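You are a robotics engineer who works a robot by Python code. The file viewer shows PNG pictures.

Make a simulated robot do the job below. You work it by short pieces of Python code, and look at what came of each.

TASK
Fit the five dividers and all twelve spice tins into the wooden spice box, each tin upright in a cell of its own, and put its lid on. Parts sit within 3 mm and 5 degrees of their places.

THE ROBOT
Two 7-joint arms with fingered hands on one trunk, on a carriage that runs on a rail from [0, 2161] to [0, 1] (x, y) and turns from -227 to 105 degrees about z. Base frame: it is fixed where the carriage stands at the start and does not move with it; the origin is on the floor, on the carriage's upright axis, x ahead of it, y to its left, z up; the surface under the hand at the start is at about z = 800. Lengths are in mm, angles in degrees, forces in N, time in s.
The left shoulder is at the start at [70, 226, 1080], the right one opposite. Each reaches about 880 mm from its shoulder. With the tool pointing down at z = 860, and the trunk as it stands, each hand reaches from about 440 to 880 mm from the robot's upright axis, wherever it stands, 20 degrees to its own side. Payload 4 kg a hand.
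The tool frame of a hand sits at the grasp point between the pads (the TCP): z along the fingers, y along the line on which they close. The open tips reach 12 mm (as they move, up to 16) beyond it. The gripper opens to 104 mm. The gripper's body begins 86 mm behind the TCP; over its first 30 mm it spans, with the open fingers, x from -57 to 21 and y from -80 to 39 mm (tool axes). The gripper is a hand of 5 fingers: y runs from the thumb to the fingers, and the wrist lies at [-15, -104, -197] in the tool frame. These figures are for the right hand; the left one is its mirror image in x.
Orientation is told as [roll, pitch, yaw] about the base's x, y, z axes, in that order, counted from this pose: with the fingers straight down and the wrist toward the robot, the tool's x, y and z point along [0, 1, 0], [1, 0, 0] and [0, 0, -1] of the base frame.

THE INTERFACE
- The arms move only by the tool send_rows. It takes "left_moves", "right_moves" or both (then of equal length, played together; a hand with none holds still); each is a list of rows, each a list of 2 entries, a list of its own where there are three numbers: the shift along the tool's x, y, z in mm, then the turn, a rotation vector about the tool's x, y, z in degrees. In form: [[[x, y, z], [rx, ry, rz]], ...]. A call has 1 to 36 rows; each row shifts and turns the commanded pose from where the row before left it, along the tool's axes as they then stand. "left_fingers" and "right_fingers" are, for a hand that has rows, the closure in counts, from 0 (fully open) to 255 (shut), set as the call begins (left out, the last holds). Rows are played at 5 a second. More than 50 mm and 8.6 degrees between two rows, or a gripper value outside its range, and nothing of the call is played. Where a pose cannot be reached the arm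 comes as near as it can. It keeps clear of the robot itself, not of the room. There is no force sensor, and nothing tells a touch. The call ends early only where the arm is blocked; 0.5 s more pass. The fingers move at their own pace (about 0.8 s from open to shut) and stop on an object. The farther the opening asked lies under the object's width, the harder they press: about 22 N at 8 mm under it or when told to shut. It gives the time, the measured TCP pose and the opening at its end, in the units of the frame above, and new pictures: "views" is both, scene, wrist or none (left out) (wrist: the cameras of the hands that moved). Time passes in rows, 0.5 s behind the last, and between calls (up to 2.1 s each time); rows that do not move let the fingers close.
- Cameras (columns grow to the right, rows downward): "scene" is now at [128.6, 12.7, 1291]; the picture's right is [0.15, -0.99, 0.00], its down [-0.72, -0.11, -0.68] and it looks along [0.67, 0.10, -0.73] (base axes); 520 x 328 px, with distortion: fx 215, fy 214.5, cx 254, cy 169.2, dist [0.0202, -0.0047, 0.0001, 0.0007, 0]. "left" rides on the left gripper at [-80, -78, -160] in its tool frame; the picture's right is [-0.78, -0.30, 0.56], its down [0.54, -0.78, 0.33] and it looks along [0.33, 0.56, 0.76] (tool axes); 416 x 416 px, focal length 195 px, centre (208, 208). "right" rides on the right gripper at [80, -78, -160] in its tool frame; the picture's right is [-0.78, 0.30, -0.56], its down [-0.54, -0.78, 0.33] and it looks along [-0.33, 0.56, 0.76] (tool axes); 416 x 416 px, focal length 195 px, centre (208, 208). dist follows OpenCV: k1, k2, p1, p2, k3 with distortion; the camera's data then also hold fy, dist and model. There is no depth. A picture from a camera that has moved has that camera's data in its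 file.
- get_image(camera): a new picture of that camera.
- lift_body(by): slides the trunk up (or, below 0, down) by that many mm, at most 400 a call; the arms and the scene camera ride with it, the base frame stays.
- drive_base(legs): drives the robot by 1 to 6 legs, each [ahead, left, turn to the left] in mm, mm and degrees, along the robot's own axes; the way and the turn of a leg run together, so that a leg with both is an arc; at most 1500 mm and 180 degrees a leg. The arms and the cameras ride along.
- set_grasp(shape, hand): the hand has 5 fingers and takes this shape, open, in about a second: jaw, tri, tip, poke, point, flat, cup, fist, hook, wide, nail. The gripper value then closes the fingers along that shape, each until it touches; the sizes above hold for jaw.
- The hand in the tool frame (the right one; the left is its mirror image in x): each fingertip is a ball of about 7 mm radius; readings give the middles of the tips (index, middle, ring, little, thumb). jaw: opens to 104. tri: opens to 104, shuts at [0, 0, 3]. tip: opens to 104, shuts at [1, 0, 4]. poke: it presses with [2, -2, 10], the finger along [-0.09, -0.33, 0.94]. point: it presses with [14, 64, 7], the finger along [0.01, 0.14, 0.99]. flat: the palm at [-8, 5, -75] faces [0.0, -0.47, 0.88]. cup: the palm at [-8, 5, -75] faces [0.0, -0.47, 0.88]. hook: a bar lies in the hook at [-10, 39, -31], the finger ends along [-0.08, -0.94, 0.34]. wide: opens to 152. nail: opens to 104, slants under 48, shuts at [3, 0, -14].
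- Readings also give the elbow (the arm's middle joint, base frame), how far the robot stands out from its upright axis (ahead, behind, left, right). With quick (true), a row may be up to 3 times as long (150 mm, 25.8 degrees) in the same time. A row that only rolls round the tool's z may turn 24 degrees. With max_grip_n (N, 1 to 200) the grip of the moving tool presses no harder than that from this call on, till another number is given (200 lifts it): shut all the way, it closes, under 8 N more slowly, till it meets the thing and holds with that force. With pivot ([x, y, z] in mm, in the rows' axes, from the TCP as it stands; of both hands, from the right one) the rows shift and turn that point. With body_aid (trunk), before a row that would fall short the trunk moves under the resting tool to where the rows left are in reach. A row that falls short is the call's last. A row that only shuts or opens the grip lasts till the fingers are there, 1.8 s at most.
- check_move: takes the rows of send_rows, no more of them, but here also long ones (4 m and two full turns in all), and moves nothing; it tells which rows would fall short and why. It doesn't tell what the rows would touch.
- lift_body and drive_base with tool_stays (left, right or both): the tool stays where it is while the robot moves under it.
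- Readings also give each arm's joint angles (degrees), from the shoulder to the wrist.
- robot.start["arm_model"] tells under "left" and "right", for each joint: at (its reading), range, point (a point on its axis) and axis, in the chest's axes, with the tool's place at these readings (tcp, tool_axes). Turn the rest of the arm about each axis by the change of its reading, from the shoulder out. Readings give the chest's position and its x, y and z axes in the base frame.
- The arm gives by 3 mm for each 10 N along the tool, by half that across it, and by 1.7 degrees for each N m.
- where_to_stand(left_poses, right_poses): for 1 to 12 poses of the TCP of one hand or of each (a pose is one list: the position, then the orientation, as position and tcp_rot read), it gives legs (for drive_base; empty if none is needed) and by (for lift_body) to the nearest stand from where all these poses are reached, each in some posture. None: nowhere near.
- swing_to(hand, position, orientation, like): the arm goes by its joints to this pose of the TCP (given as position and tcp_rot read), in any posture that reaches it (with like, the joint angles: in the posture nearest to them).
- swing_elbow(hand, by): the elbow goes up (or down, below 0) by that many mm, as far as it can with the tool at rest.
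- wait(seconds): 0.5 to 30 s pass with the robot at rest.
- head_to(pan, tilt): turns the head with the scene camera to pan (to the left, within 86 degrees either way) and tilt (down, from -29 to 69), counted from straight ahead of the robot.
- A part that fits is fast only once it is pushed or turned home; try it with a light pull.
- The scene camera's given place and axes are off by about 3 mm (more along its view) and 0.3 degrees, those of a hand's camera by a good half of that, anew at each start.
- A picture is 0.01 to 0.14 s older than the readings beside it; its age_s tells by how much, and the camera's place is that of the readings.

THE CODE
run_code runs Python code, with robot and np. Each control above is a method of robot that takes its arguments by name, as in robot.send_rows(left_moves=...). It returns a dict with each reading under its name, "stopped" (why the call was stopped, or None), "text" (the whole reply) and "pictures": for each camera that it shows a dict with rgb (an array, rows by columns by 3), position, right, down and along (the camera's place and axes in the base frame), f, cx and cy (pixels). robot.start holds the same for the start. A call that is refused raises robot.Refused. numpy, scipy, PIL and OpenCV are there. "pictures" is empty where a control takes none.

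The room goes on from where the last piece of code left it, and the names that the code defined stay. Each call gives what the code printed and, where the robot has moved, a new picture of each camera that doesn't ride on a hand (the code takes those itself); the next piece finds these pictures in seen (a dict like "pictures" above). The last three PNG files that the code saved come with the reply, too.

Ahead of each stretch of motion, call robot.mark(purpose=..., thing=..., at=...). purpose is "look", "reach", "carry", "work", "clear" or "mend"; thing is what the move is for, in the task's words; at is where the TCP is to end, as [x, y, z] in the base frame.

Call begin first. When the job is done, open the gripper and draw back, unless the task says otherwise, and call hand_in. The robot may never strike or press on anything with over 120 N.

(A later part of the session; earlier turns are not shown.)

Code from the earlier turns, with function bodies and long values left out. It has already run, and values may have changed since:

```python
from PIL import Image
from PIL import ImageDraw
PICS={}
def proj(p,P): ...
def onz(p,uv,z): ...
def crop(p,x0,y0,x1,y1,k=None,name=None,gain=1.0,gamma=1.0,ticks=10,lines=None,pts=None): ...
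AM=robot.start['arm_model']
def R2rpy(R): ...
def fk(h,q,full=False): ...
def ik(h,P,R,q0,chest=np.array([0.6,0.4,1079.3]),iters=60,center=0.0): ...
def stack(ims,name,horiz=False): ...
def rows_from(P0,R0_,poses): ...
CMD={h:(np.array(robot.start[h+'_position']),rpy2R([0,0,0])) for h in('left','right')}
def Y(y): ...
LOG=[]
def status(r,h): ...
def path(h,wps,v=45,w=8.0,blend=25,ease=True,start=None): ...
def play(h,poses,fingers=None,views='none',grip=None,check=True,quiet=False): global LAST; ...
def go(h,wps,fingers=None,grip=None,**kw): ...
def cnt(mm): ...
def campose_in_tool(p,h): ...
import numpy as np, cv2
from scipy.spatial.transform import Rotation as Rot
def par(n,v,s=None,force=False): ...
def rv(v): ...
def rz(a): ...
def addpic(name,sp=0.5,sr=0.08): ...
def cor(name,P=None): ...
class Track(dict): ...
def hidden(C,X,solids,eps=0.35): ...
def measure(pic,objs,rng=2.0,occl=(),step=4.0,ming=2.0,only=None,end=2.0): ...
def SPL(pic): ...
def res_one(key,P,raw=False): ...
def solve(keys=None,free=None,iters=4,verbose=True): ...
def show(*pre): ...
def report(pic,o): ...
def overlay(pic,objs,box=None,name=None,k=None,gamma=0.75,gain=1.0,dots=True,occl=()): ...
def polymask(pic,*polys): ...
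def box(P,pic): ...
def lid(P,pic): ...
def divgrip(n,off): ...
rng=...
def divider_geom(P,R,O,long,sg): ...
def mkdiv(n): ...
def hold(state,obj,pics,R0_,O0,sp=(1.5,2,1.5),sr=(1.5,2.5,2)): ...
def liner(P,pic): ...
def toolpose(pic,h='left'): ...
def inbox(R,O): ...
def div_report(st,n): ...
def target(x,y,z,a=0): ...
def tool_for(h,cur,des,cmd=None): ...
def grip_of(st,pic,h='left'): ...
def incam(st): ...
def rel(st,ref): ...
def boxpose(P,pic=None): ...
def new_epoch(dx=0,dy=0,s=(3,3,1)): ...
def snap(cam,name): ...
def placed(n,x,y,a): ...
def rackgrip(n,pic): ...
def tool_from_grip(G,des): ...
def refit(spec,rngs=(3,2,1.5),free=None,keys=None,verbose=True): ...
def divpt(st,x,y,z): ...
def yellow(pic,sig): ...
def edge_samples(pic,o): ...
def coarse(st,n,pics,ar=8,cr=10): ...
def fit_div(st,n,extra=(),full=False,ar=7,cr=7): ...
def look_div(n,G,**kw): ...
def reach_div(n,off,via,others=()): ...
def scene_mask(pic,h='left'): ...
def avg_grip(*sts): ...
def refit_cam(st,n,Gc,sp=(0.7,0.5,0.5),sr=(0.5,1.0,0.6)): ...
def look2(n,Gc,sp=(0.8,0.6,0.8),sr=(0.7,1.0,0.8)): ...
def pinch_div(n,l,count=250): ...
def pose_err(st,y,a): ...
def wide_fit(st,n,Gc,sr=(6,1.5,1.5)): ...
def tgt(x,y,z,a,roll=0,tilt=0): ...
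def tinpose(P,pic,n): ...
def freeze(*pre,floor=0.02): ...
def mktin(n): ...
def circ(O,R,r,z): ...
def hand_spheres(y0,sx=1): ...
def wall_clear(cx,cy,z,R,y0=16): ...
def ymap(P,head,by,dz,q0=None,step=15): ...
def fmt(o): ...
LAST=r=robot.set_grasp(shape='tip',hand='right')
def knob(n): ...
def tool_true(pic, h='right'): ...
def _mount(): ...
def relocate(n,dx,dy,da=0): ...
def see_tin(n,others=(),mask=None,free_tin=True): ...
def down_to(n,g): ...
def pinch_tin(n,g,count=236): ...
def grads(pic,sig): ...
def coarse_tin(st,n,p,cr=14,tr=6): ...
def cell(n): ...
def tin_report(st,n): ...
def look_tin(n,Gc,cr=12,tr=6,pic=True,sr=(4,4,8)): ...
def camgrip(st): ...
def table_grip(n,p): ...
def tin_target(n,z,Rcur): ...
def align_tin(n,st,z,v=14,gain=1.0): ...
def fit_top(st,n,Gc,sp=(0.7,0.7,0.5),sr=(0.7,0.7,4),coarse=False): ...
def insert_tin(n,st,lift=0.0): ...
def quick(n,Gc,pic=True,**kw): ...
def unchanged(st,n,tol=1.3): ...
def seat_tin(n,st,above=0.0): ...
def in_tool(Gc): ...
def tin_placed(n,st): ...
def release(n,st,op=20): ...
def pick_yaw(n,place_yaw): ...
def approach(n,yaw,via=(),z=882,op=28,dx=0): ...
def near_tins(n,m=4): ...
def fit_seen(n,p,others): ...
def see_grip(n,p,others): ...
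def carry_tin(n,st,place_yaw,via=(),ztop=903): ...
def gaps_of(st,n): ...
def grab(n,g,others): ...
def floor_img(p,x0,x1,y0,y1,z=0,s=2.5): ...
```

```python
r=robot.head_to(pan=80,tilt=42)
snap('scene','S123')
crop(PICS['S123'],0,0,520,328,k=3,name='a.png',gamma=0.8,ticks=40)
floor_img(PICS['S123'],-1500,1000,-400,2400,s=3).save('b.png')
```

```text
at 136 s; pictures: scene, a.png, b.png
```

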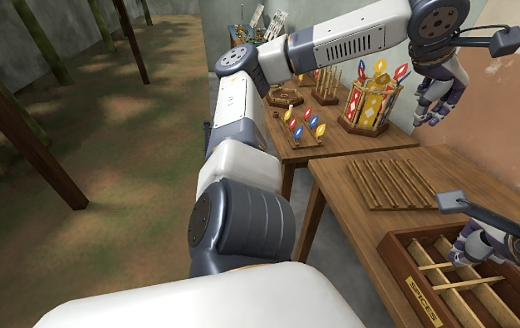

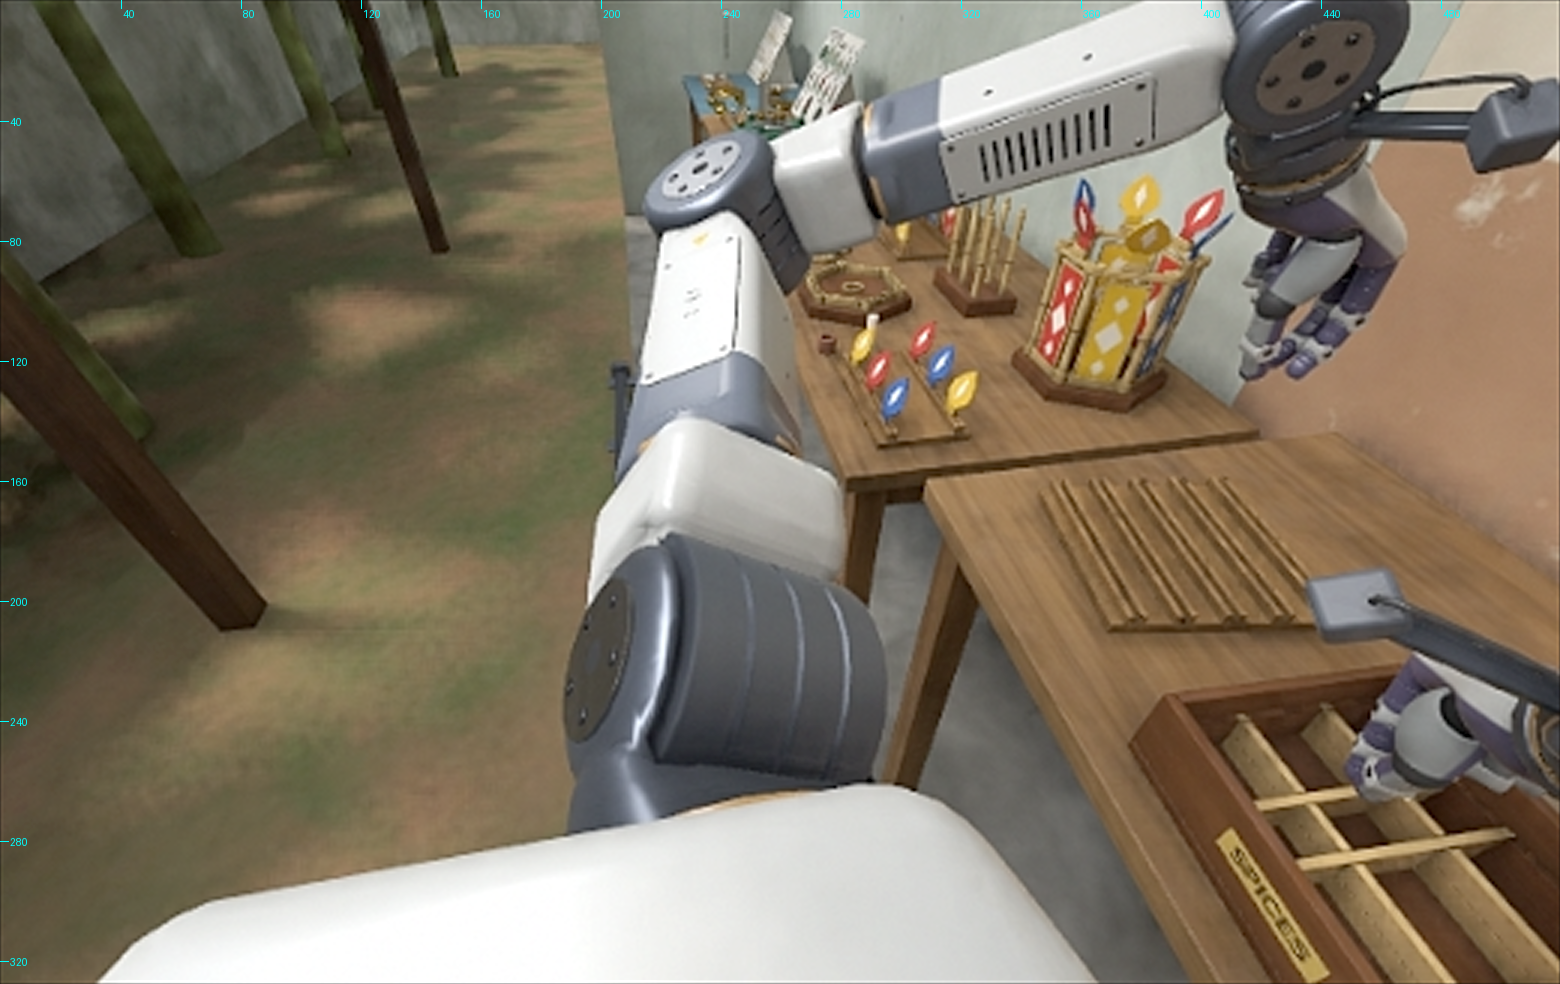

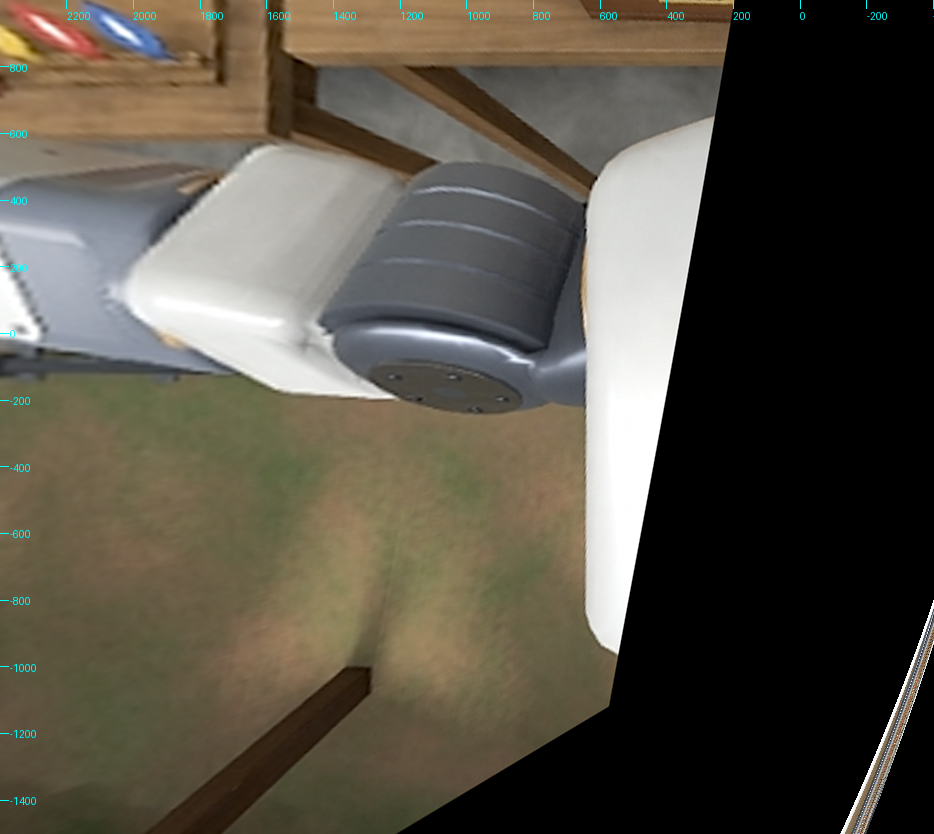

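```python
from matplotlib.path import Path as MP
LM=MP([(-5,250),(140,168),(165,175),(228,225),(225,275),(190,292),(140,275),(95,350),(70,420),(-5,420)])
CL=np.array([[-0.78,-0.30,0.56],[0.54,-0.78,0.33],[0.33,0.56,0.76]]); cL=np.array([-80,-78,-160.])
X,Yy=np.meshgrid(np.arange(-900,150,50.),np.arange(-300,1500,50.),indexing='ij'); F=np.stack([X,Yy,0*X+15],-1).reshape(-1,3)
F=F[((F[:,1]<700)|(F[:,0]>-260))&(np.hypot(F[:,0],F[:,1])>200)]
Wt=np.exp(-np.hypot(F[:,0],F[:,1]-450)/500)
def segd(C,F,A,B):
    # distance between segments C-F and A-B (sampled)
    pts=A+np.linspace(0,1,6)[:,None]*(B-A); D=F-C; L=np.linalg.norm(D,axis=1); U=D/L[:,None]
    t=np.clip(U@(pts-C).T,0,None); return np.linalg.norm(C+U[:,None]*t[...,None]-pts[None],axis=2).min(1)
ch=np.array([0,1.5,1080.2]); q0=np.array(LAST['left_joint angles'])
def cover(q):
    P,R,pts,_=fk('left',q,True); P=P+ch; pts=pts+ch; C=P+R@cL; Q=(F-C)@R@CL.T
    uv=Q[:,:2]/Q[:,2:]*195+208; ok=(Q[:,2]>50)&(uv.min(1)>4)&(uv.max(1)<412)&~LM.contains_points(uv)
    for A,B,rr in [(pts[1],pts[3],65),(pts[3],pts[5],50),(np.array([0,0,100.]),np.array([0,0,500.]),110),(np.array([0,0,500.]),np.array([0,0,1000.]),140)]:
        ok&=segd(C,F,A,B)>rr
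    t=(C[2]-790)/(C[2]-F[:,2]); H=C+(F-C)*t[:,None]; ok&=~((H[:,0]>360)|((H[:,0]>280)&(H[:,1]>640)))
    return (Wt*ok).sum()/Wt.sum(),P,R,C
rng=np.random.default_rng(0); out=[]
for i in range(1500):
    P=np.array([rng.uniform(150,480),rng.uniform(350,620),rng.uniform(1000,1120)]); R=rv([rng.uniform(-60,20),rng.uniform(-10,70),0])@Y(rng.uniform(-90,170))
    q,e,a,mg=ik('left',P,R,q0,ch,iters=15,center=0.2)
    if e>2 or a>1 or mg<3: continue
    c,P,R,C=cover(q); ang=np.degrees(Rot.from_matrix(R@CMD['left'][1].T).magnitude())
    out.append((c-ang/600-np.linalg.norm(P-CMD['left'][0])/3000,c,ang,P,R,q,C))
out.sort(key=lambda o:-o[0])
for o in out[:8]: print(round(o[1],2),round(o[2]),o[3].round(),R2rpy(o[4]).round(),o[5].round(),o[6].round())
```

```text
Traceback (most recent call last):
  File "code102", line 1, in <module>
    from matplotlib.path import Path as MP
ModuleNotFoundError: No module named 'matplotlib'
at 136 s; pictures: none, as the robot has not moved
```

```python
LMm=np.zeros((416,416),np.uint8); cv2.fillPoly(LMm,[np.array([(-5,250),(140,168),(165,175),(228,225),(225,275),(190,292),(140,275),(95,350),(70,420),(-5,420)],np.int32)],1)
CL=np.array([[-0.78,-0.30,0.56],[0.54,-0.78,0.33],[0.33,0.56,0.76]]); cL=np.array([-80,-78,-160.])
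X_,Yy=np.meshgrid(np.arange(-900,150,50.),np.arange(-300,1500,50.),indexing='ij'); FF=np.stack([X_,Yy,0*X_+15],-1).reshape(-1,3)
FF=FF[((FF[:,1]<700)|(FF[:,0]>-260))&(np.hypot(FF[:,0],FF[:,1])>200)]
Wt=np.exp(-np.hypot(FF[:,0],FF[:,1]-450)/500)
def segd(C,F,A,B):
    pts=A+np.linspace(0,1,6)[:,None]*(B-A); D=F-C; L=np.linalg.norm(D,axis=1); U=D/L[:,None]
    t=np.clip(U@(pts-C).T,0,None); return np.linalg.norm(C+U[:,None]*t[...,None]-pts[None],axis=2).min(1)
chs=np.array([0,1.5,1080.2]); q0=np.array(LAST['left_joint angles'])
def cover(q):
    P,R,pts,_=fk('left',q,True); P=P+chs; pts=pts+chs; C=P+R@cL; Q=(FF-C)@R@CL.T
    uv=Q[:,:2]/Q[:,2:]*195+208; ui=np.clip(uv,0,415).astype(int); ok=(Q[:,2]>50)&(uv.min(1)>4)&(uv.max(1)<412)&(LMm[ui[:,1],ui[:,0]]==0)
    for A,B,rr in [(pts[1],pts[3],65),(pts[3],pts[5],50),(np.array([0,0,100.]),np.array([0,0,500.]),110),(np.array([0,0,500.]),np.array([0,0,1000.]),140)]:
        ok&=segd(C,FF,A,B)>rr
    t=(C[2]-790)/(C[2]-FF[:,2]); H=C+(FF-C)*t[:,None]; ok&=~((H[:,0]>360)|((H[:,0]>280)&(H[:,1]>640)))
    return (Wt*ok).sum()/Wt.sum(),P,R,C
rng=np.random.default_rng(0); out=[]
for i in range(1200):
    P=np.array([rng.uniform(150,480),rng.uniform(350,620),rng.uniform(1000,1120)]); R=rv([rng.uniform(-60,20),rng.uniform(-10,70),0])@Y(rng.uniform(-90,170))
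    q,e,a,mg=ik('left',P,R,q0,chs,iters=15,center=0.2)
    if e>2 or a>1 or mg<3: continue
    c,P,R,C=cover(q); ang=np.degrees(Rot.from_matrix(R@CMD['left'][1].T).magnitude())
    out.append((c-ang/600-np.linalg.norm(P-CMD['left'][0])/3000,c,ang,P,R,q,C))
out.sort(key=lambda o:-o[0])
for o in out[:8]: print(round(o[1],2),round(o[2]),o[3].round(),R2rpy(o[4]).round(),o[5].round(),o[6].round())
```

```text
0.92 57 [ 242.  538. 1059.] [-25.  23. -42.] [  48.  113.  -35.   91.  132. -110.  -34.] [ 239.  535. 1254.]
0.85 54 [ 426.  386. 1081.] [-33.  30. -31.] [ 121.   70.  -99.   82.  128. -107.   10.] [ 455.  393. 1274.]
0.88 48 [ 255.  603. 1025.] [-24.  32. -24.] [  46.  108.  -37.   79.  120. -110.  -27.] [ 278.  583. 1218.]
0.81 37 [ 377.  455. 1016.] [ -8.  31. -12.] [ 121.   85.  -96.  101.  104. -107.   13.] [ 386.  396. 1202.]
0.93 75 [ 186.  502. 1022.] [21. 68. 55.] [  26.  125.  -38.  103.  127. -109.   29.] [ 341.  491. 1140.]
0.91 54 [ 160.  530. 1077.] [18. 44. 45.] [  45.  134.  -36.  111.  115. -107.   24.] [ 272.  464. 1222.]
0.9 58 [ 207.  578. 1054.] [22. 50. 44.] [  29.  125.  -31.   97.  111. -108.   16.] [ 330.  510. 1190.]
0.84 73 [ 434.  417. 1017.] [-42.  26. -56.] [ 111.   66. -102.   71.  132. -112.  -19.] [ 475.  439. 1206.]
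at 136 s; pictures: none, as the robot has not moved
```

```python
Pl=np.array([320.,490,1060]); Rl=Rot.from_euler('xyz',[-24,27,-35],degrees=True).as_matrix()@Y(0)
q,e,a,mg=ik('left',Pl,Rl,q0,chs,iters=30,center=0.2); print(q.round(),e,a,mg,cover(q)[0],R2rpy(Rl))
robot.mark(purpose='look',thing='purple spice tin',at=[320.,490.,1060.])
r=go('left',[(Pl,Rl)],v=40,w=7.5)
snap('left','L124')
crop(PICS['L124'],0,0,416,416,k=3,name='a.png',gamma=0.8,ticks=40)
floor_img(PICS['L124'],-1500,1000,-900,1900,s=3).save('b.png')
```

```text
[ 170.   86. -143.   90.  120. -115.   -8.] 14.536542824663144 0.24174833698265222 0.0 0.8997560179772819 [-24.  27. -35.]
left hand would fall short: row 8, 9 (row 8: joint 6 at its end (1 is at the shoulder); short by 8.0 mm and 2.0 degrees; another posture of the arm reaches the last pose; with body_aid the robot looks for a place from which the rows are in reach)
left fingertips at the last pose, as now bent (base frame): [[325.0, 473.0, 1055.0], [331.0, 488.0, 1048.0], [355.0, 519.0, 1100.0], [362.0, 530.0, 1102.0], [307.0, 496.0, 1066.0]]
Traceback (most recent call last):
  File "code104", line 4, in <module>
    r=go('left',[(Pl,Rl)],v=40,w=7.5)
  File "code10", line 48, in go
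    return play(h,path(h,wps,**kw),fingers,grip=grip)
  File "code10", line 37, in play
    print(c['text']); raise RuntimeError('not in reach')
                      ^^^^^^^^^^^^^^^^^^^^^^^^^^^^^^^^^^
RuntimeError: not in reach
at 136 s; pictures: scene
```

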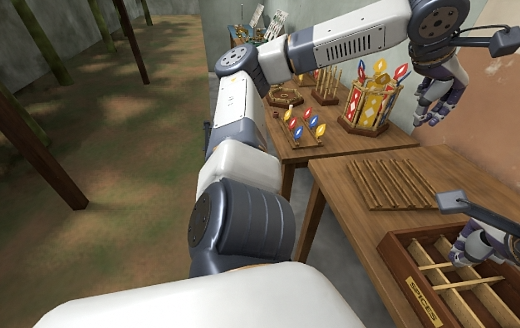

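```python
for Pl,rpy in [((400,420,1070),(-28,28,-28)),((390,440,1050),(-20,28,-22)),((377,455,1030),(-10,30,-14))]:
    Pl=np.array(Pl,float); Rl=Rot.from_euler('xyz',rpy,degrees=True).as_matrix()@Y(0)
    q,e,a,mg=ik('left',Pl,Rl,q0,chs,iters=30,center=0.2)
    c=robot.check_move(left_moves=rows_from(*CMD['left'],path('left',[(Pl,Rl)],v=40,w=7.5)))
    ok='every row is in reach' in c['text']; print(q.round(),round(e,1),cover(q)[0],ok)
    if ok: break
if ok:
    robot.mark(purpose='look',thing='purple spice tin',at=[float(x) for x in Pl])
    r=go('left',[(Pl,Rl)],v=40,w=7.5)
    snap('left','L124')
    crop(PICS['L124'],0,0,416,416,k=3,name='a.png',gamma=0.8,ticks=40)
    floor_img(PICS['L124'],-1500,1000,-900,1900,s=3).save('b.png')
```

```text
[ 117.   77.  -91.   87.  121. -109.    8.] 0.0 0.8910136102163744 True
t 137.8 stopped None | left pos [ 399.6  417.6 1070.7] rot [-28.1, 27.9, -27.9] open 16.0 | meas-cmd [-0.4 -2.4  0.7] [-0.12 -0.05  0.15] | q [ 140.   76. -118.   87.  126. -105.    5.]
at 138 s; pictures: scene, a.png, b.png
```

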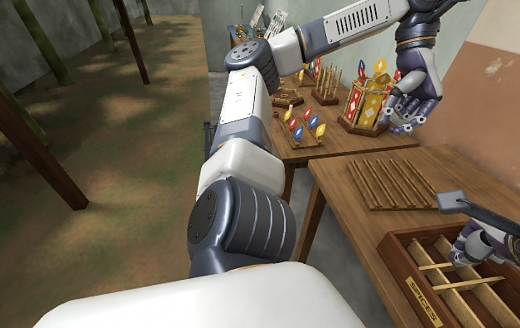

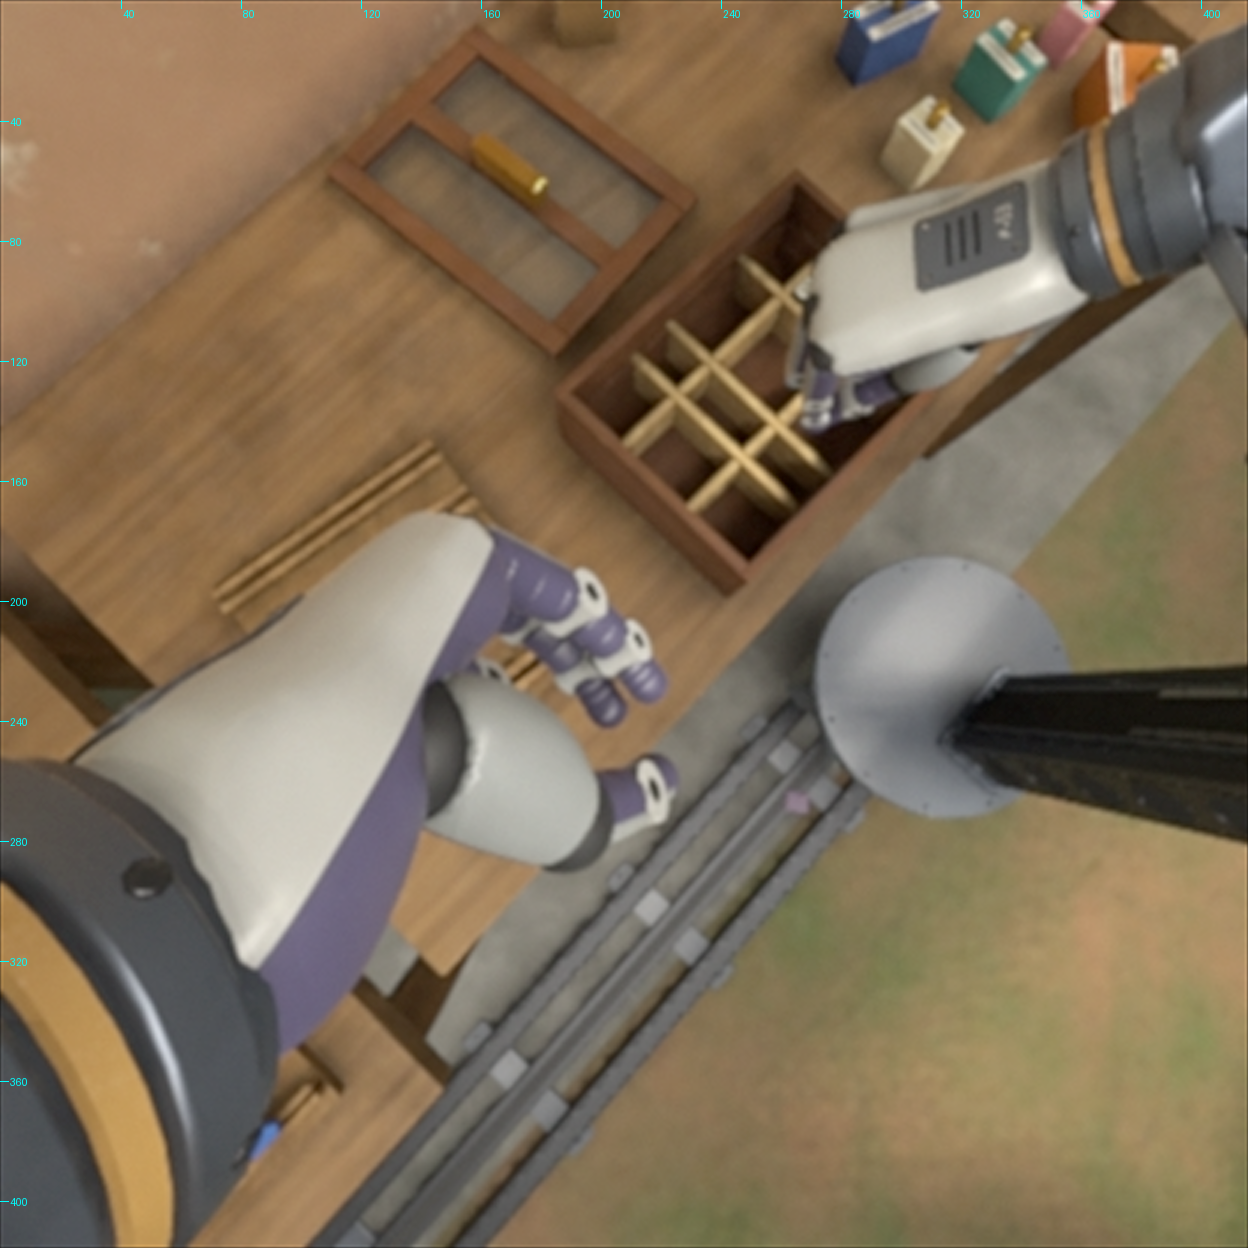

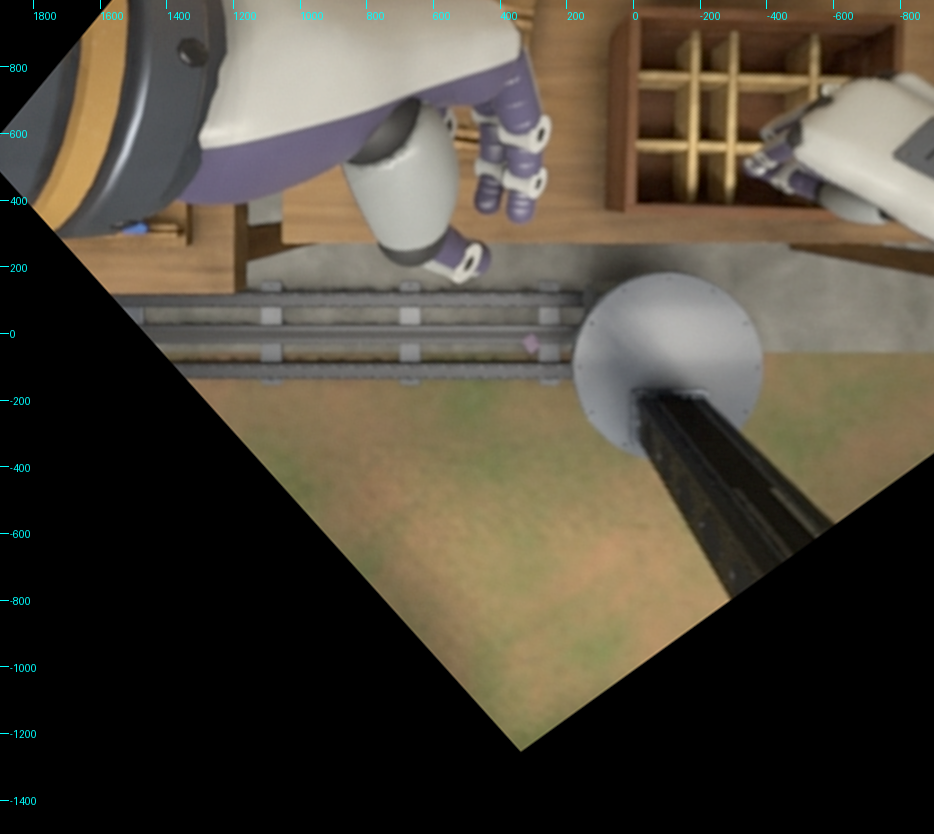

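```python
crop(PICS['L124'],245,247,285,287,k=20,name='a.png',gamma=0.8,ticks=5)
print(onz(PICS['L124'],[265.7,267.2],15),onz(PICS['L124'],[265.7,267.2],30))
print(LAST['text'])
```

```text
[-26.36754025 307.65527489  15.        ] [-21.05430376 308.95838382  30.        ]
t: 137.8
left_position: [399.6, 417.6, 1070.7]
left_tcp_rot: [-28.1, 27.9, -27.9]
left_opening: 16.0
left_shape: tri
left_fingertips: [[-9.5, 14.8, 4.0], [8.4, 14.6, 4.1], [25.2, -7.7, -55.0], [36.5, -7.9, -61.8], [-0.4, -14.7, 2.7]]
left_joint angles: [140.0, 76.2, -118.3, 87.3, 125.9, -104.6, 5.4]
left_elbow: [139.4, 551.7, 1149.9]
right_position: [434.5, 200.3, 927.3]
right_tcp_rot: [-0.2, 0.0, 42.6]
right_opening: 0.1
right_shape: tip
right_fingertips: [[1.6, 4.9, 3.6], [-8.4, -2.1, -58.1], [-24.5, -4.8, -65.8], [-36.8, -6.4, -70.7], [-3.1, -3.1, 1.9]]
right_joint angles: [104.4, -1.1, -95.0, 99.6, -110.5, 64.5, -113.4]
right_elbow: [400.1, -196.1, 1162.7]
left joints allow a turn about the tool's z of: [60.0, -80.0]
trunk travel left (down, up): [-575.0, 365.0]
robot x, y, heading: [-1.4, 4.3, 0.1]
stands out: [494.0, 228.0, 2380.0, 281.0]
chest position: [0.0, 1.9, 1080.1]
chest axes: [[1.0, 0.0, -0.0001], [0.0, 1.0, 0.0], [0.0001, 0.0, 1.0]]
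head pan, tilt: [79.9, 42.0]
at 138 s; pictures: a.png
```

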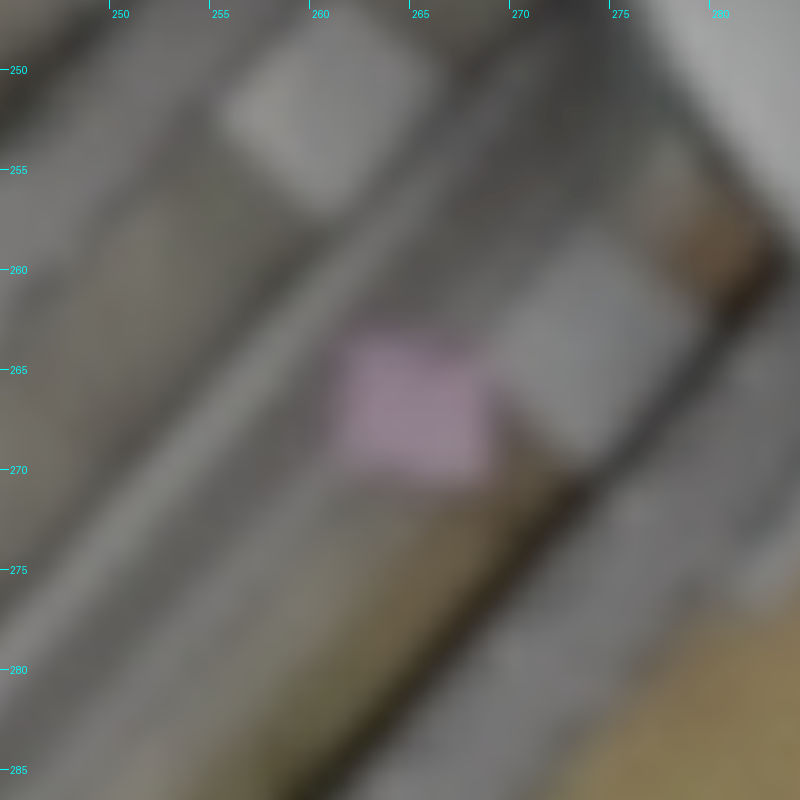

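```python
for i in range(4): snap('left','L124%s'%'abcd'[i])
pm=dict(PICS['L124']); pm['rgb']=np.mean([PICS['L124'+k]['rgb'] for k in ['','a','b','c','d']],0).astype(np.uint8)
im=floor_img(pm,-170,150,160,480,z=28,s=0.4); a=np.array(im).astype(float); a=np.clip((a-70)*2.2,0,255).astype(np.uint8); Image.fromarray(a).save('a.png')
print(robot.where_to_stand(left_poses=[[-21,309,20,0,0,90]])['text'])
print(robot.where_to_stand(left_poses=[[-21,309,20,0,0,0]])['text'])
print(robot.where_to_stand(left_poses=[[-21,309,20,0,0,180]])['text'])
print(robot.where_to_stand(left_poses=[[-21,309,20,0,0,-90]])['text'])
```

```text
legs: [[-0.1, 600.1, 0.0], [0.0, 0.0, -90.0]]
by: -500.0
legs: []
by: -400.0
legs: []
by: -400.0
legs: []
by: -400.0
at 138 s; pictures: scene, a.png
```

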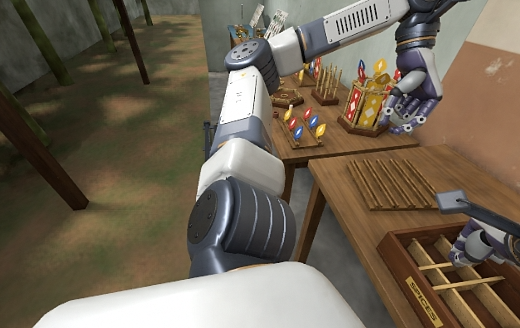

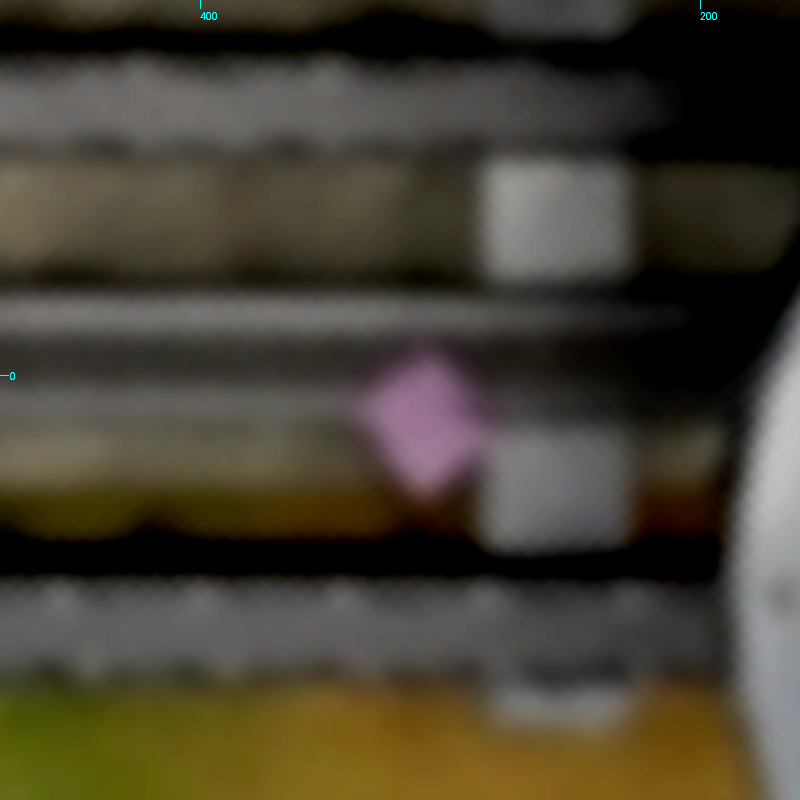

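```python
print([k for k in PICS if PICS[k]['cam']=='scene'][:12])
stack([floor_img(PICS[p],-100,1000,-1000,1000,z=800,s=2) for p in ['S122','S123']],'a.png')
stack([floor_img(PICS[p],-100,1000,-1000,1000,z=800,s=2) for p in [[k for k in PICS if PICS[k]['cam']=='scene'][0],'L124']],'b.png')
for h in ['left','right']:
    P,R,pts,ax=fk(h,np.array([0,0,0,2,0,0,0.]),True); print(h,P.round(),R.round(2).T,pts.round(),sep='\n')
```

```text
['S0', 'S1', 'S4', 'S5', 'S6', 'S7', 'S8', 'S9', 'S10', 'S11', 'S12', 'S13']
left
[  54.  210. -882.]
[[ 0.    1.   -0.  ]
 [ 0.82 -0.   -0.57]
 [-0.57  0.   -0.82]]
[[  70.  155.    0.]
 [  70.  225.    0.]
 [  70.  225. -102.]
 [  90.  225. -340.]
 [  74.  225. -443.]
 [  81.  225. -661.]
 [  83.  225. -715.]]
right
[  54. -210. -882.]
[[ 0.    1.   -0.  ]
 [ 0.82 -0.   -0.57]
 [-0.57 -0.   -0.82]]
[[  70. -155.    0.]
 [  70. -225.    0.]
 [  70. -225. -102.]
 [  90. -225. -340.]
 [  74. -225. -443.]
 [  81. -225. -660.]
 [  83. -225. -716.]]
at 138 s; pictures: a.png, b.png
```

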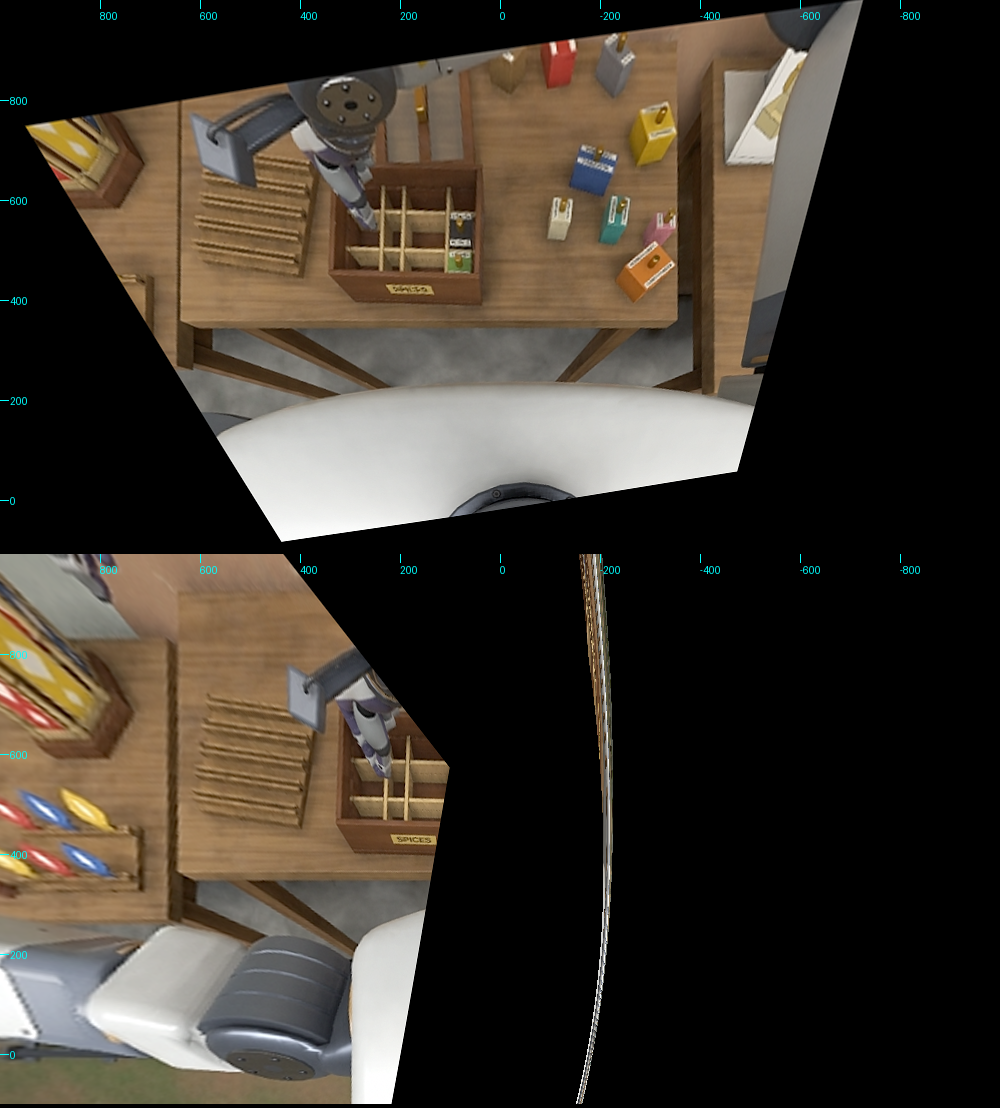

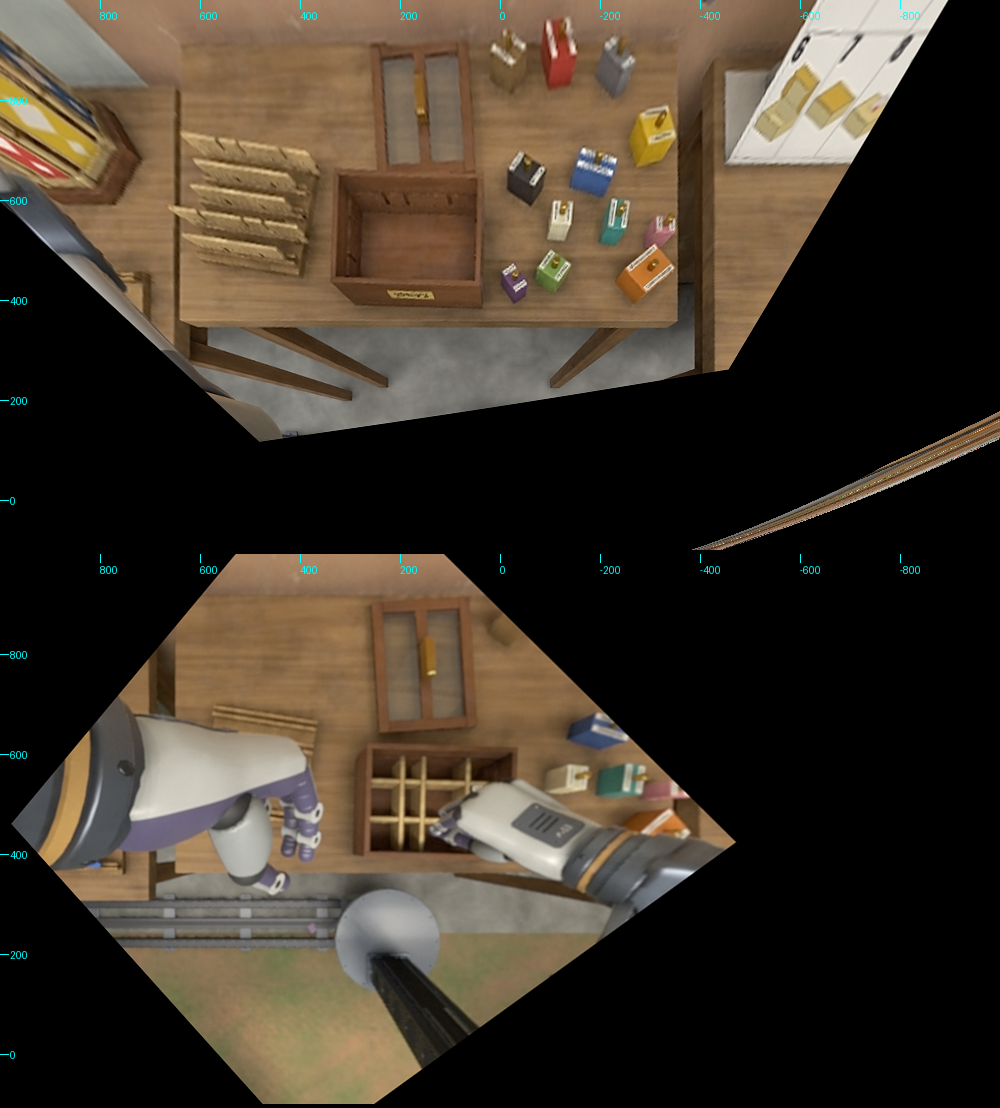

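```python
def lean(yaw,t):  # hand leans toward its tool +x side by t degrees (wrist goes that way)
    return Y(yaw)@rv([0,-t,0])
Rt_=lean(0,45); print((-Rt_[:,2]).round(2),Y(0)[:,0])
lo_,hi_=np.array(AM['left']['range']).T
rng=np.random.default_rng(1)
for nm,yaw,t in [('A',-138,42),('B',42,42)]:
    for dz in(-280,-330,-380):
        S=[]
        for i in range(40):
            q,e,a,mg=ik('left',[-19,309,20],lean(yaw,t),rng.uniform(lo_,hi_)*0.6,chs+[0,0,dz],iters=60,center=0.1)
            if e<1 and a<0.5:
                P,R,pts,_=fk('left',q,True); S.append((round(mg),q.round(),(pts[3]+chs+[0,0,dz]).round(),(pts[5]+chs+[0,0,dz]).round()))
        S.sort(key=lambda s:-s[0]); print(nm,dz,len(S))
        seen_=[]
        for s in S:
            if all(np.abs(s[1]-o).max()>50 for o in seen_): seen_.append(s[1]); print('  ',s)
```

```text
[-0.    0.71  0.71] [0. 1. 0.]
A -280 29
   (25, array([   5.,   17.,  -80.,   27., -105.,   64.,   67.]), array([103., 308., 471.]), array([154., 273., 157.]))
   (25, array([   7.,   17.,  -89.,   27.,   84.,  -62., -112.]), array([112., 308., 472.]), array([154., 272., 157.]))
   (25, array([  -5.,    9.,  -22.,   27.,   23.,  -74., -122.]), array([ 60., 273., 463.]), array([154., 272., 156.]))
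   (14, array([ 9., -9., 95., 27., 95., 62., 36.]), array([119., 192., 465.]), array([154., 273., 157.]))
A -330 28
   (53, array([ 10.,  31., -94.,  56., -99.,  62.,  84.]), array([121., 387., 454.]), array([154., 273., 156.]))
   (51, array([  9.,  32., -91.,  56.,  79., -64., -96.]), array([115., 387., 453.]), array([154., 272., 157.]))
   (24, array([ -19.,    3.,    4.,   56.,    0.,  -91., -129.]), array([-22., 244., 423.]), array([154., 272., 156.]))
   (4, array([ -5., -19.,  60.,  56., 130.,  79.,  26.]), array([ 50., 130., 424.]), array([154., 273., 157.]))
   (3, array([ 20., -20., 116.,  56.,  86.,  55.,  18.]), array([171., 125., 441.]), array([154., 273., 157.]))
A -380 28
   (50, array([ 11.,  40., -94.,  74.,  76., -65., -87.]), array([121., 431., 433.]), array([154., 272., 157.]))
   (49, array([  13.,   40.,  -98.,   74., -101.,   63.,   94.]), array([131., 431., 434.]), array([154., 273., 156.]))
   (0, array([-14., -23.,  48.,  74., 138.,  90.,  23.]), array([  6., 107., 388.]), array([154., 273., 157.]))
   (0, array([ 32., -23., 132.,  74.,  81.,  47.,   8.]), array([226., 107., 422.]), array([154., 273., 157.]))
B -280 0
B -330 33
   (12, array([-31.,  10.,   7.,  14.,  -8.,  70.,  68.]), array([-85., 286., 453.]), array([-192.,  345.,  157.]))
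   (12, array([-28.,  16., -50.,  14.,  51.,  73.,  61.]), array([-76., 304., 452.]), array([-192.,  345.,  157.]))
   (12, array([ -23.,    4.,   96.,   14.,   81.,  -79., -106.]), array([-65., 267., 440.]), array([-192.,  346.,  157.]))
   (12, array([ -24.,   17.,  -87.,   14.,  -93.,  -77., -120.]), array([-65., 308., 448.]), array([-192.,  346.,  157.]))
B -380 28
   (34, array([ -32.,   35.,  -76.,   50.,  -98.,  -75., -138.]), array([-78., 404., 450.]), array([-192.,  346.,  156.]))
   (34, array([-32.,  35., -75.,  50.,  82.,  75.,  42.]), array([-79., 404., 451.]), array([-192.,  345.,  157.]))
   (20, array([-45.,  -3.,  37.,  50., -44.,  60.,  86.]), array([-160.,  218.,  449.]), array([-192.,  345.,  156.]))
   (17, array([-49.,  20., -19.,  50.,  29.,  56.,  56.]), array([-160.,  339.,  475.]), array([-192.,  345.,  157.]))
   (13, array([-37., -10.,  63.,  50., 109., -70., -88.]), array([-125.,  183.,  424.]), array([-192.,  346.,  157.]))
   (2, array([149., 145., 103.,  50.,  83.,  75.,  42.]), array([-76., 405., 450.]), array([-192.,  345.,  157.]))
at 138 s; pictures: none, as the robot has not moved
```

```python
def pad(a,n): return a+[a[-1]]*(n-len(a))
def both(pl,pr,lf=None,rf=None,dry=False,grip=None):
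    global LAST
    n=max(len(pl),len(pr)); pl=pad(pl,n); pr=pad(pr,n); assert n<=36,n
    kw=dict(left_moves=rows_from(*CMD['left'],pl),right_moves=rows_from(*CMD['right'],pr))
    c=robot.check_move(**kw)
    if dry or c['text'].count('would fall short'): print(n,c['text']); return None
    if lf is not None: kw['left_fingers']=int(lf)
    if rf is not None: kw['right_fingers']=int(rf)
    if grip is not None: kw['max_grip_n']=grip
    r=robot.send_rows(**kw); CMD['left']=pl[-1]; CMD['right']=pr[-1]; LAST=r
    for h in('left','right'): LOG.append((h,CMD[h],{k:v for k,v in r.items() if k!='pictures'})); status(r,h); print(r[h+'_elbow'])
    if r['stopped']: print(r['text']); raise RuntimeError('stopped')
    return r
def simq(h,poses,dz=0,center=0.05,every=2,q=None):
    q=np.array(LAST[h+'_joint angles']) if q is None else q
    for i,(P,R) in enumerate(poses):
        q,e,a,mg=ik(h,P,R,q,chs+[0,0,dz],iters=8,center=center)
        if i%every==0 or i==len(poses)-1:
            pts=fk(h,q,True)[2]+chs+[0,0,dz]; print(i,P.round(),q.round(),'el',pts[3].round(),'wr',pts[5].round(),round(e,1))
    return q
pl=path('left',[(np.array([190.,540,990]),Y(-45)),(np.array([70.,520,720]),Y(-80))],v=45,w=7.5)
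Pc,Rc=CMD['right']
pr=path('right',[(Pc+[0,0,40],Rc),(np.array([480.,110,1300]),Y(35))],v=[25,42],w=7.5)
simq('left',pl); simq('right',pr,every=4)
both(pl,pr,dry=True)
```

```text
0 [ 385.  428. 1064.] [ 137.   80. -112.   90.  123. -106.    4.] el [ 127.  559. 1130.] wr [ 417.  526. 1263.] 0.0
2 [ 318.  467. 1039.] [ 133.   97.  -99.  103.  116. -109.   -7.] el [  54.  566. 1061.] wr [ 317.  556. 1244.] 0.0
4 [ 249.  506. 1013.] [ 126.  114.  -85.  109.  116. -110.  -27.] el [ -27.  546. 1012.] wr [ 215.  591. 1217.] 0.0
6 [186. 538. 977.] [ 118.  129.  -80.  110.  119. -107.  -53.] el [-107.  504.  991.] wr [ 127.  624. 1175.] 0.0
8 [149. 533. 898.] [ 110.  138.  -90.  112.  118. -102.  -75.] el [-155.  468.  997.] wr [ 105.  629. 1095.] 0.0
10 [113. 527. 817.] [ 104.  142. -102.  111.  115.  -95.  -96.] el [-179.  450. 1014.] wr [  87.  629. 1014.] 0.0
12 [ 78. 521. 737.] [  99.  142. -116.  107.  112.  -87. -115.] el [-181.  452. 1032.] wr [ 70. 626. 934.] 0.0
13 [ 70. 520. 720.] [  97.  140. -119.  106.  112.  -84. -119.] el [-177.  458. 1041.] wr [ 67. 625. 917.] 0.0
0 [435. 201. 937.] [ 105.   -1.  -95.   99. -109.   64. -114.] el [ 398. -198. 1169.] wr [ 368.  120. 1135.] 0.0
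4 [ 448.  175. 1065.] [ 117.    3.  -86.   94.  -93.   71. -124.] el [ 374. -224. 1234.] wr [ 378.   96. 1262.] 0.0
8 [ 468.  134. 1213.] [ 127.    5.  -79.   77.  -80.   83. -138.] el [ 338. -233. 1290.] wr [ 394.   59. 1410.] 0.0
11 [ 480.  110. 1300.] [ 134.    2.  -76.   59.  -76.   91. -148.] el [ 311. -214. 1321.] wr [ 403.   38. 1497.] 0.0
14 every row is in reach
left fingertips at the last pose, as now bent (base frame): [[63.0, 502.0, 717.0], [81.0, 505.0, 717.0], [93.0, 529.0, 776.0], [103.0, 532.0, 783.0], [67.0, 533.0, 718.0]]
right fingertips at the last pose, as now bent (base frame): [[482.0, 113.0, 1296.0], [483.0, 102.0, 1358.0], [491.0, 86.0, 1366.0], [497.0, 76.0, 1371.0], [480.0, 105.0, 1298.0]]
at 138 s; pictures: scene
```

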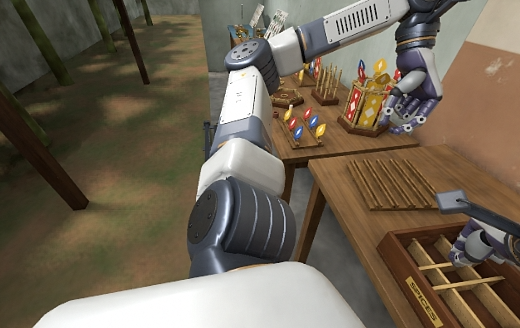

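```python
BOXES=[([360,-355,720],[915,640,800]),([392,38,800],[585,295,875]),([445,385,800],[700,605,825]),([280,680,660],[830,2000,760]),([310,720,760],[460,1100,860]),([520,720,760],[780,1000,1120]),
       ([120,-1500,660],[900,-385,800]),([380,570,0],[440,630,720]),([305,700,0],[370,830,700]),([395,-330,800],[890,20,856])]
def boxd(X):
    return np.min([np.linalg.norm(np.maximum(np.maximum(np.array(a)-X,X-np.array(b)),0),axis=-1) for a,b in BOXES],0)
def armclear(h,q,dz=0,pr_=False):
    P,R,pts,_=fk(h,q,True); c=chs+[0,0,dz]; P=P+c; pts=pts+c; sx=1 if h=='right' else -1
    T=lambda v:P+R@(np.array(v)*[sx,1,1])
    caps={'upper':(pts[1],pts[3],62),'fore':(pts[3],pts[5],52),'palm':(pts[5],T([-17,-15,-90]),48),'fing':(T([-15,0,-70]),T([0,0,-15]),35),'cam':(T([20,-70,-165]),T([80,-78,-160]),25)}
    d={k:(boxd(A+np.linspace(0,1,9)[:,None]*(B-A))-r).min() for k,(A,B,r) in caps.items()}
    k=min(d,key=d.get); return round(d[k]),k,P,pts[3]
q0=np.array(LAST['left_joint angles'])
Ph,Rh=np.array([10.,390,500]),lean(-125,25)
qh,e,a,mg=ik('left',Ph,Rh,[10,38,-92,70,78,-60,-85],chs,iters=40,center=0.05); print(qh.round(),e,a,mg)
for f in np.linspace(0,1,11):
    q=q0+(qh-q0)*f; d,k,P,E=armclear('left',q); print(round(f,1),d,k,P.round(),E.round(),R2rpy(fk('left',q)[1]).round())
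```

```text
[   5.   73.  -83.   99.   89.  -50. -103.] 0.00011943726554178136 8.01889706693824e-05 44.76003231858127
0.0 209 fing [ 399.  419. 1071.] [ 140.  553. 1149.] [-28.  28. -28.]
0.1 151 fing [415. 420. 998.] [ 156.  552. 1133.] [-27.  29. -36.]
0.2 76 fing [417. 422. 923.] [ 168.  551. 1114.] [-26.  30. -45.]
0.3 10 fing [405. 423. 847.] [ 175.  550. 1092.] [-27.  30. -55.]
0.4 -35 fing [380. 424. 773.] [ 178.  549. 1068.] [-28.  29. -66.]
0.5 -48 palm [342. 424. 703.] [ 174.  549. 1044.] [-30.  27. -77.]
0.6 -48 palm [293. 422. 641.] [ 165.  548. 1020.] [-31.  24. -88.]
0.7 -47 fore [233. 418. 587.] [151. 547. 999.] [-31.  19. -99.]
0.8 15 fore [165. 411. 545.] [132. 546. 981.] [ -31.   13. -108.]
0.9 87 fore [ 89. 402. 515.] [109. 546. 968.] [ -29.    7. -117.]
1.0 164 fore [ 10. 390. 500.] [ 84. 545. 960.] [ -25.    0. -125.]
at 138 s; pictures: none, as the robot has not moved
```

```python
def bodyd(X,dz=0):
    a=np.array([-130,-230,600+dz]);b=np.array([170,230,1400+dz]); return np.linalg.norm(np.maximum(np.maximum(a-X,X-b),0),axis=-1)
def legcost(qa,qb,n=7):
    m=1e9;dev=0; Pa=fk('left',qa)[0];Pb=fk('left',qb)[0]; u=(Pb-Pa)/np.linalg.norm(Pb-Pa)
    for f in np.linspace(0,1,n):
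        q=qa+(qb-qa)*f; d,k,P,E=armclear('left',q); R=fk('left',q)[1]
        m=min(m,d,bodyd(np.array([P,P+R@[-80,-78,-160]])).min()-10); v=P-chs-Pa; dev=max(dev,np.linalg.norm(v-u*(v@u)))
    return m,dev
from scipy.optimize import minimize
def cst(x):
    q=(q0+qh)/2+x*20; a,da=legcost(q0,q); b,db=legcost(q,qh); mg=np.minimum(q-lo_,hi_-q).min()
    return max(0,120-min(a,b))**2/50+max(0,max(da,db)-110)**2/100+max(0,14-mg)**2+(x**2).sum()*2
res=minimize(cst,np.array([0,1,0,1,0,0,0.]),method='Nelder-Mead',options=dict(maxfev=900,initial_simplex=np.array([0,1,0,1,0,0,0.])+np.r_[np.zeros((1,7)),np.eye(7)*0.6]))
qm=(q0+qh)/2+res.x*20; print(qm.round(),legcost(q0,qm),legcost(qm,qh))
for qa,qb in((q0,qm),(qm,qh)):
  for f in np.linspace(0,1,6):
    q=qa+(qb-qa)*f; d,k,P,E=armclear('left',q); print(round(f,1),d,k,P.round(),E.round(),R2rpy(fk('left',q)[1]).round())
```

```text
[ 58. 127. -95. 130. 130. -99. -54.] (97, np.float64(100.1322590446408)) (97, np.float64(75.8496340068351))
0.0 209 fing [ 399.  419. 1071.] [ 140.  553. 1149.] [-28.  28. -28.]
0.2 137 fing [344. 421. 973.] [ 108.  565. 1096.] [-38.  29. -44.]
0.4 103 fing [265. 419. 905.] [  53.  566. 1068.] [-48.  26. -57.]
0.6 108 palm [175. 413. 870.] [  -8.  558. 1074.] [-55.  21. -65.]
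0.8 167 palm [ 86. 402. 870.] [ -61.  539. 1113.] [-60.  17. -71.]
1.0 217 fore [  8. 386. 897.] [ -90.  511. 1178.] [-65.  13. -77.]
0.0 217 fore [  8. 386. 897.] [ -90.  511. 1178.] [-65.  13. -77.]
0.2 163 fore [ 30. 422. 830.] [ -27.  541. 1168.] [-59.  14. -85.]
0.4 113 fore [ 45. 447. 752.] [  28.  560. 1136.] [-52.  13. -95.]
0.6 92 fore [ 50. 452. 667.] [  68.  567. 1085.] [ -45.    9. -105.]
0.8 114 fore [ 40. 433. 580.] [  88.  562. 1024.] [ -36.    5. -116.]
1.0 164 fore [ 10. 390. 500.] [ 84. 545. 960.] [ -25.    0. -125.]
at 138 s; pictures: none, as the robot has not moved
```

```python
for f in (0.5,0.6,0.7,0.8):
    q=q0+(qm-q0)*f; print(f,q.round(),legcost(q0,q,11),legcost(q,qh,11))
for qq in ([75,100,-100,122,120,-95,-45],[70,88,-100,125,115,-90,-45],[60,88,-95,125,110,-85,-55],[65,105,-95,125,115,-90,-55]):
    q=np.array(qq,float); print(qq,legcost(q0,q,11),legcost(q,qh,11),armclear('left',q)[2].round(),R2rpy(fk('left',q)[1]).round())
```

```text
0.5 [  99.  102. -107.  109.  128. -102.  -24.] (97, np.float64(28.859052996231707)) (2, np.float64(79.11623338468415))
0.6 [  91.  107. -105.  113.  128. -101.  -30.] (97, np.float64(40.52239967932843)) (17, np.float64(74.7452092208229))
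0.7 [  83.  112. -102.  117.  129. -101.  -36.] (97, np.float64(53.701951196221295)) (36, np.float64(73.06950558787076))
0.8 [  74.  117. -100.  121.  129. -100.  -42.] (97, np.float64(68.18185646079152)) (56, np.float64(73.14202879494403))
[75, 100, -100, 122, 120, -95, -45] (68, np.float64(54.43298177563903)) (26, np.float64(54.74121303291246)) [148. 389. 824.] [-51.  17. -87.]
[70, 88, -100, 125, 115, -90, -45] (39, np.float64(57.86128301526457)) (12, np.float64(44.443032521850526)) [160. 348. 791.] [ -50.   15. -100.]
[60, 88, -95, 125, 110, -85, -55] (24, np.float64(64.7186223724168)) (20, np.float64(37.35206469790768)) [155. 352. 758.] [ -44.   12. -104.]
[65, 105, -95, 125, 115, -90, -55] (61, np.float64(65.67817257207378)) (45, np.float64(53.062863620956904)) [123. 405. 805.] [-46.  16. -90.]
at 138 s; pictures: none, as the robot has not moved
```

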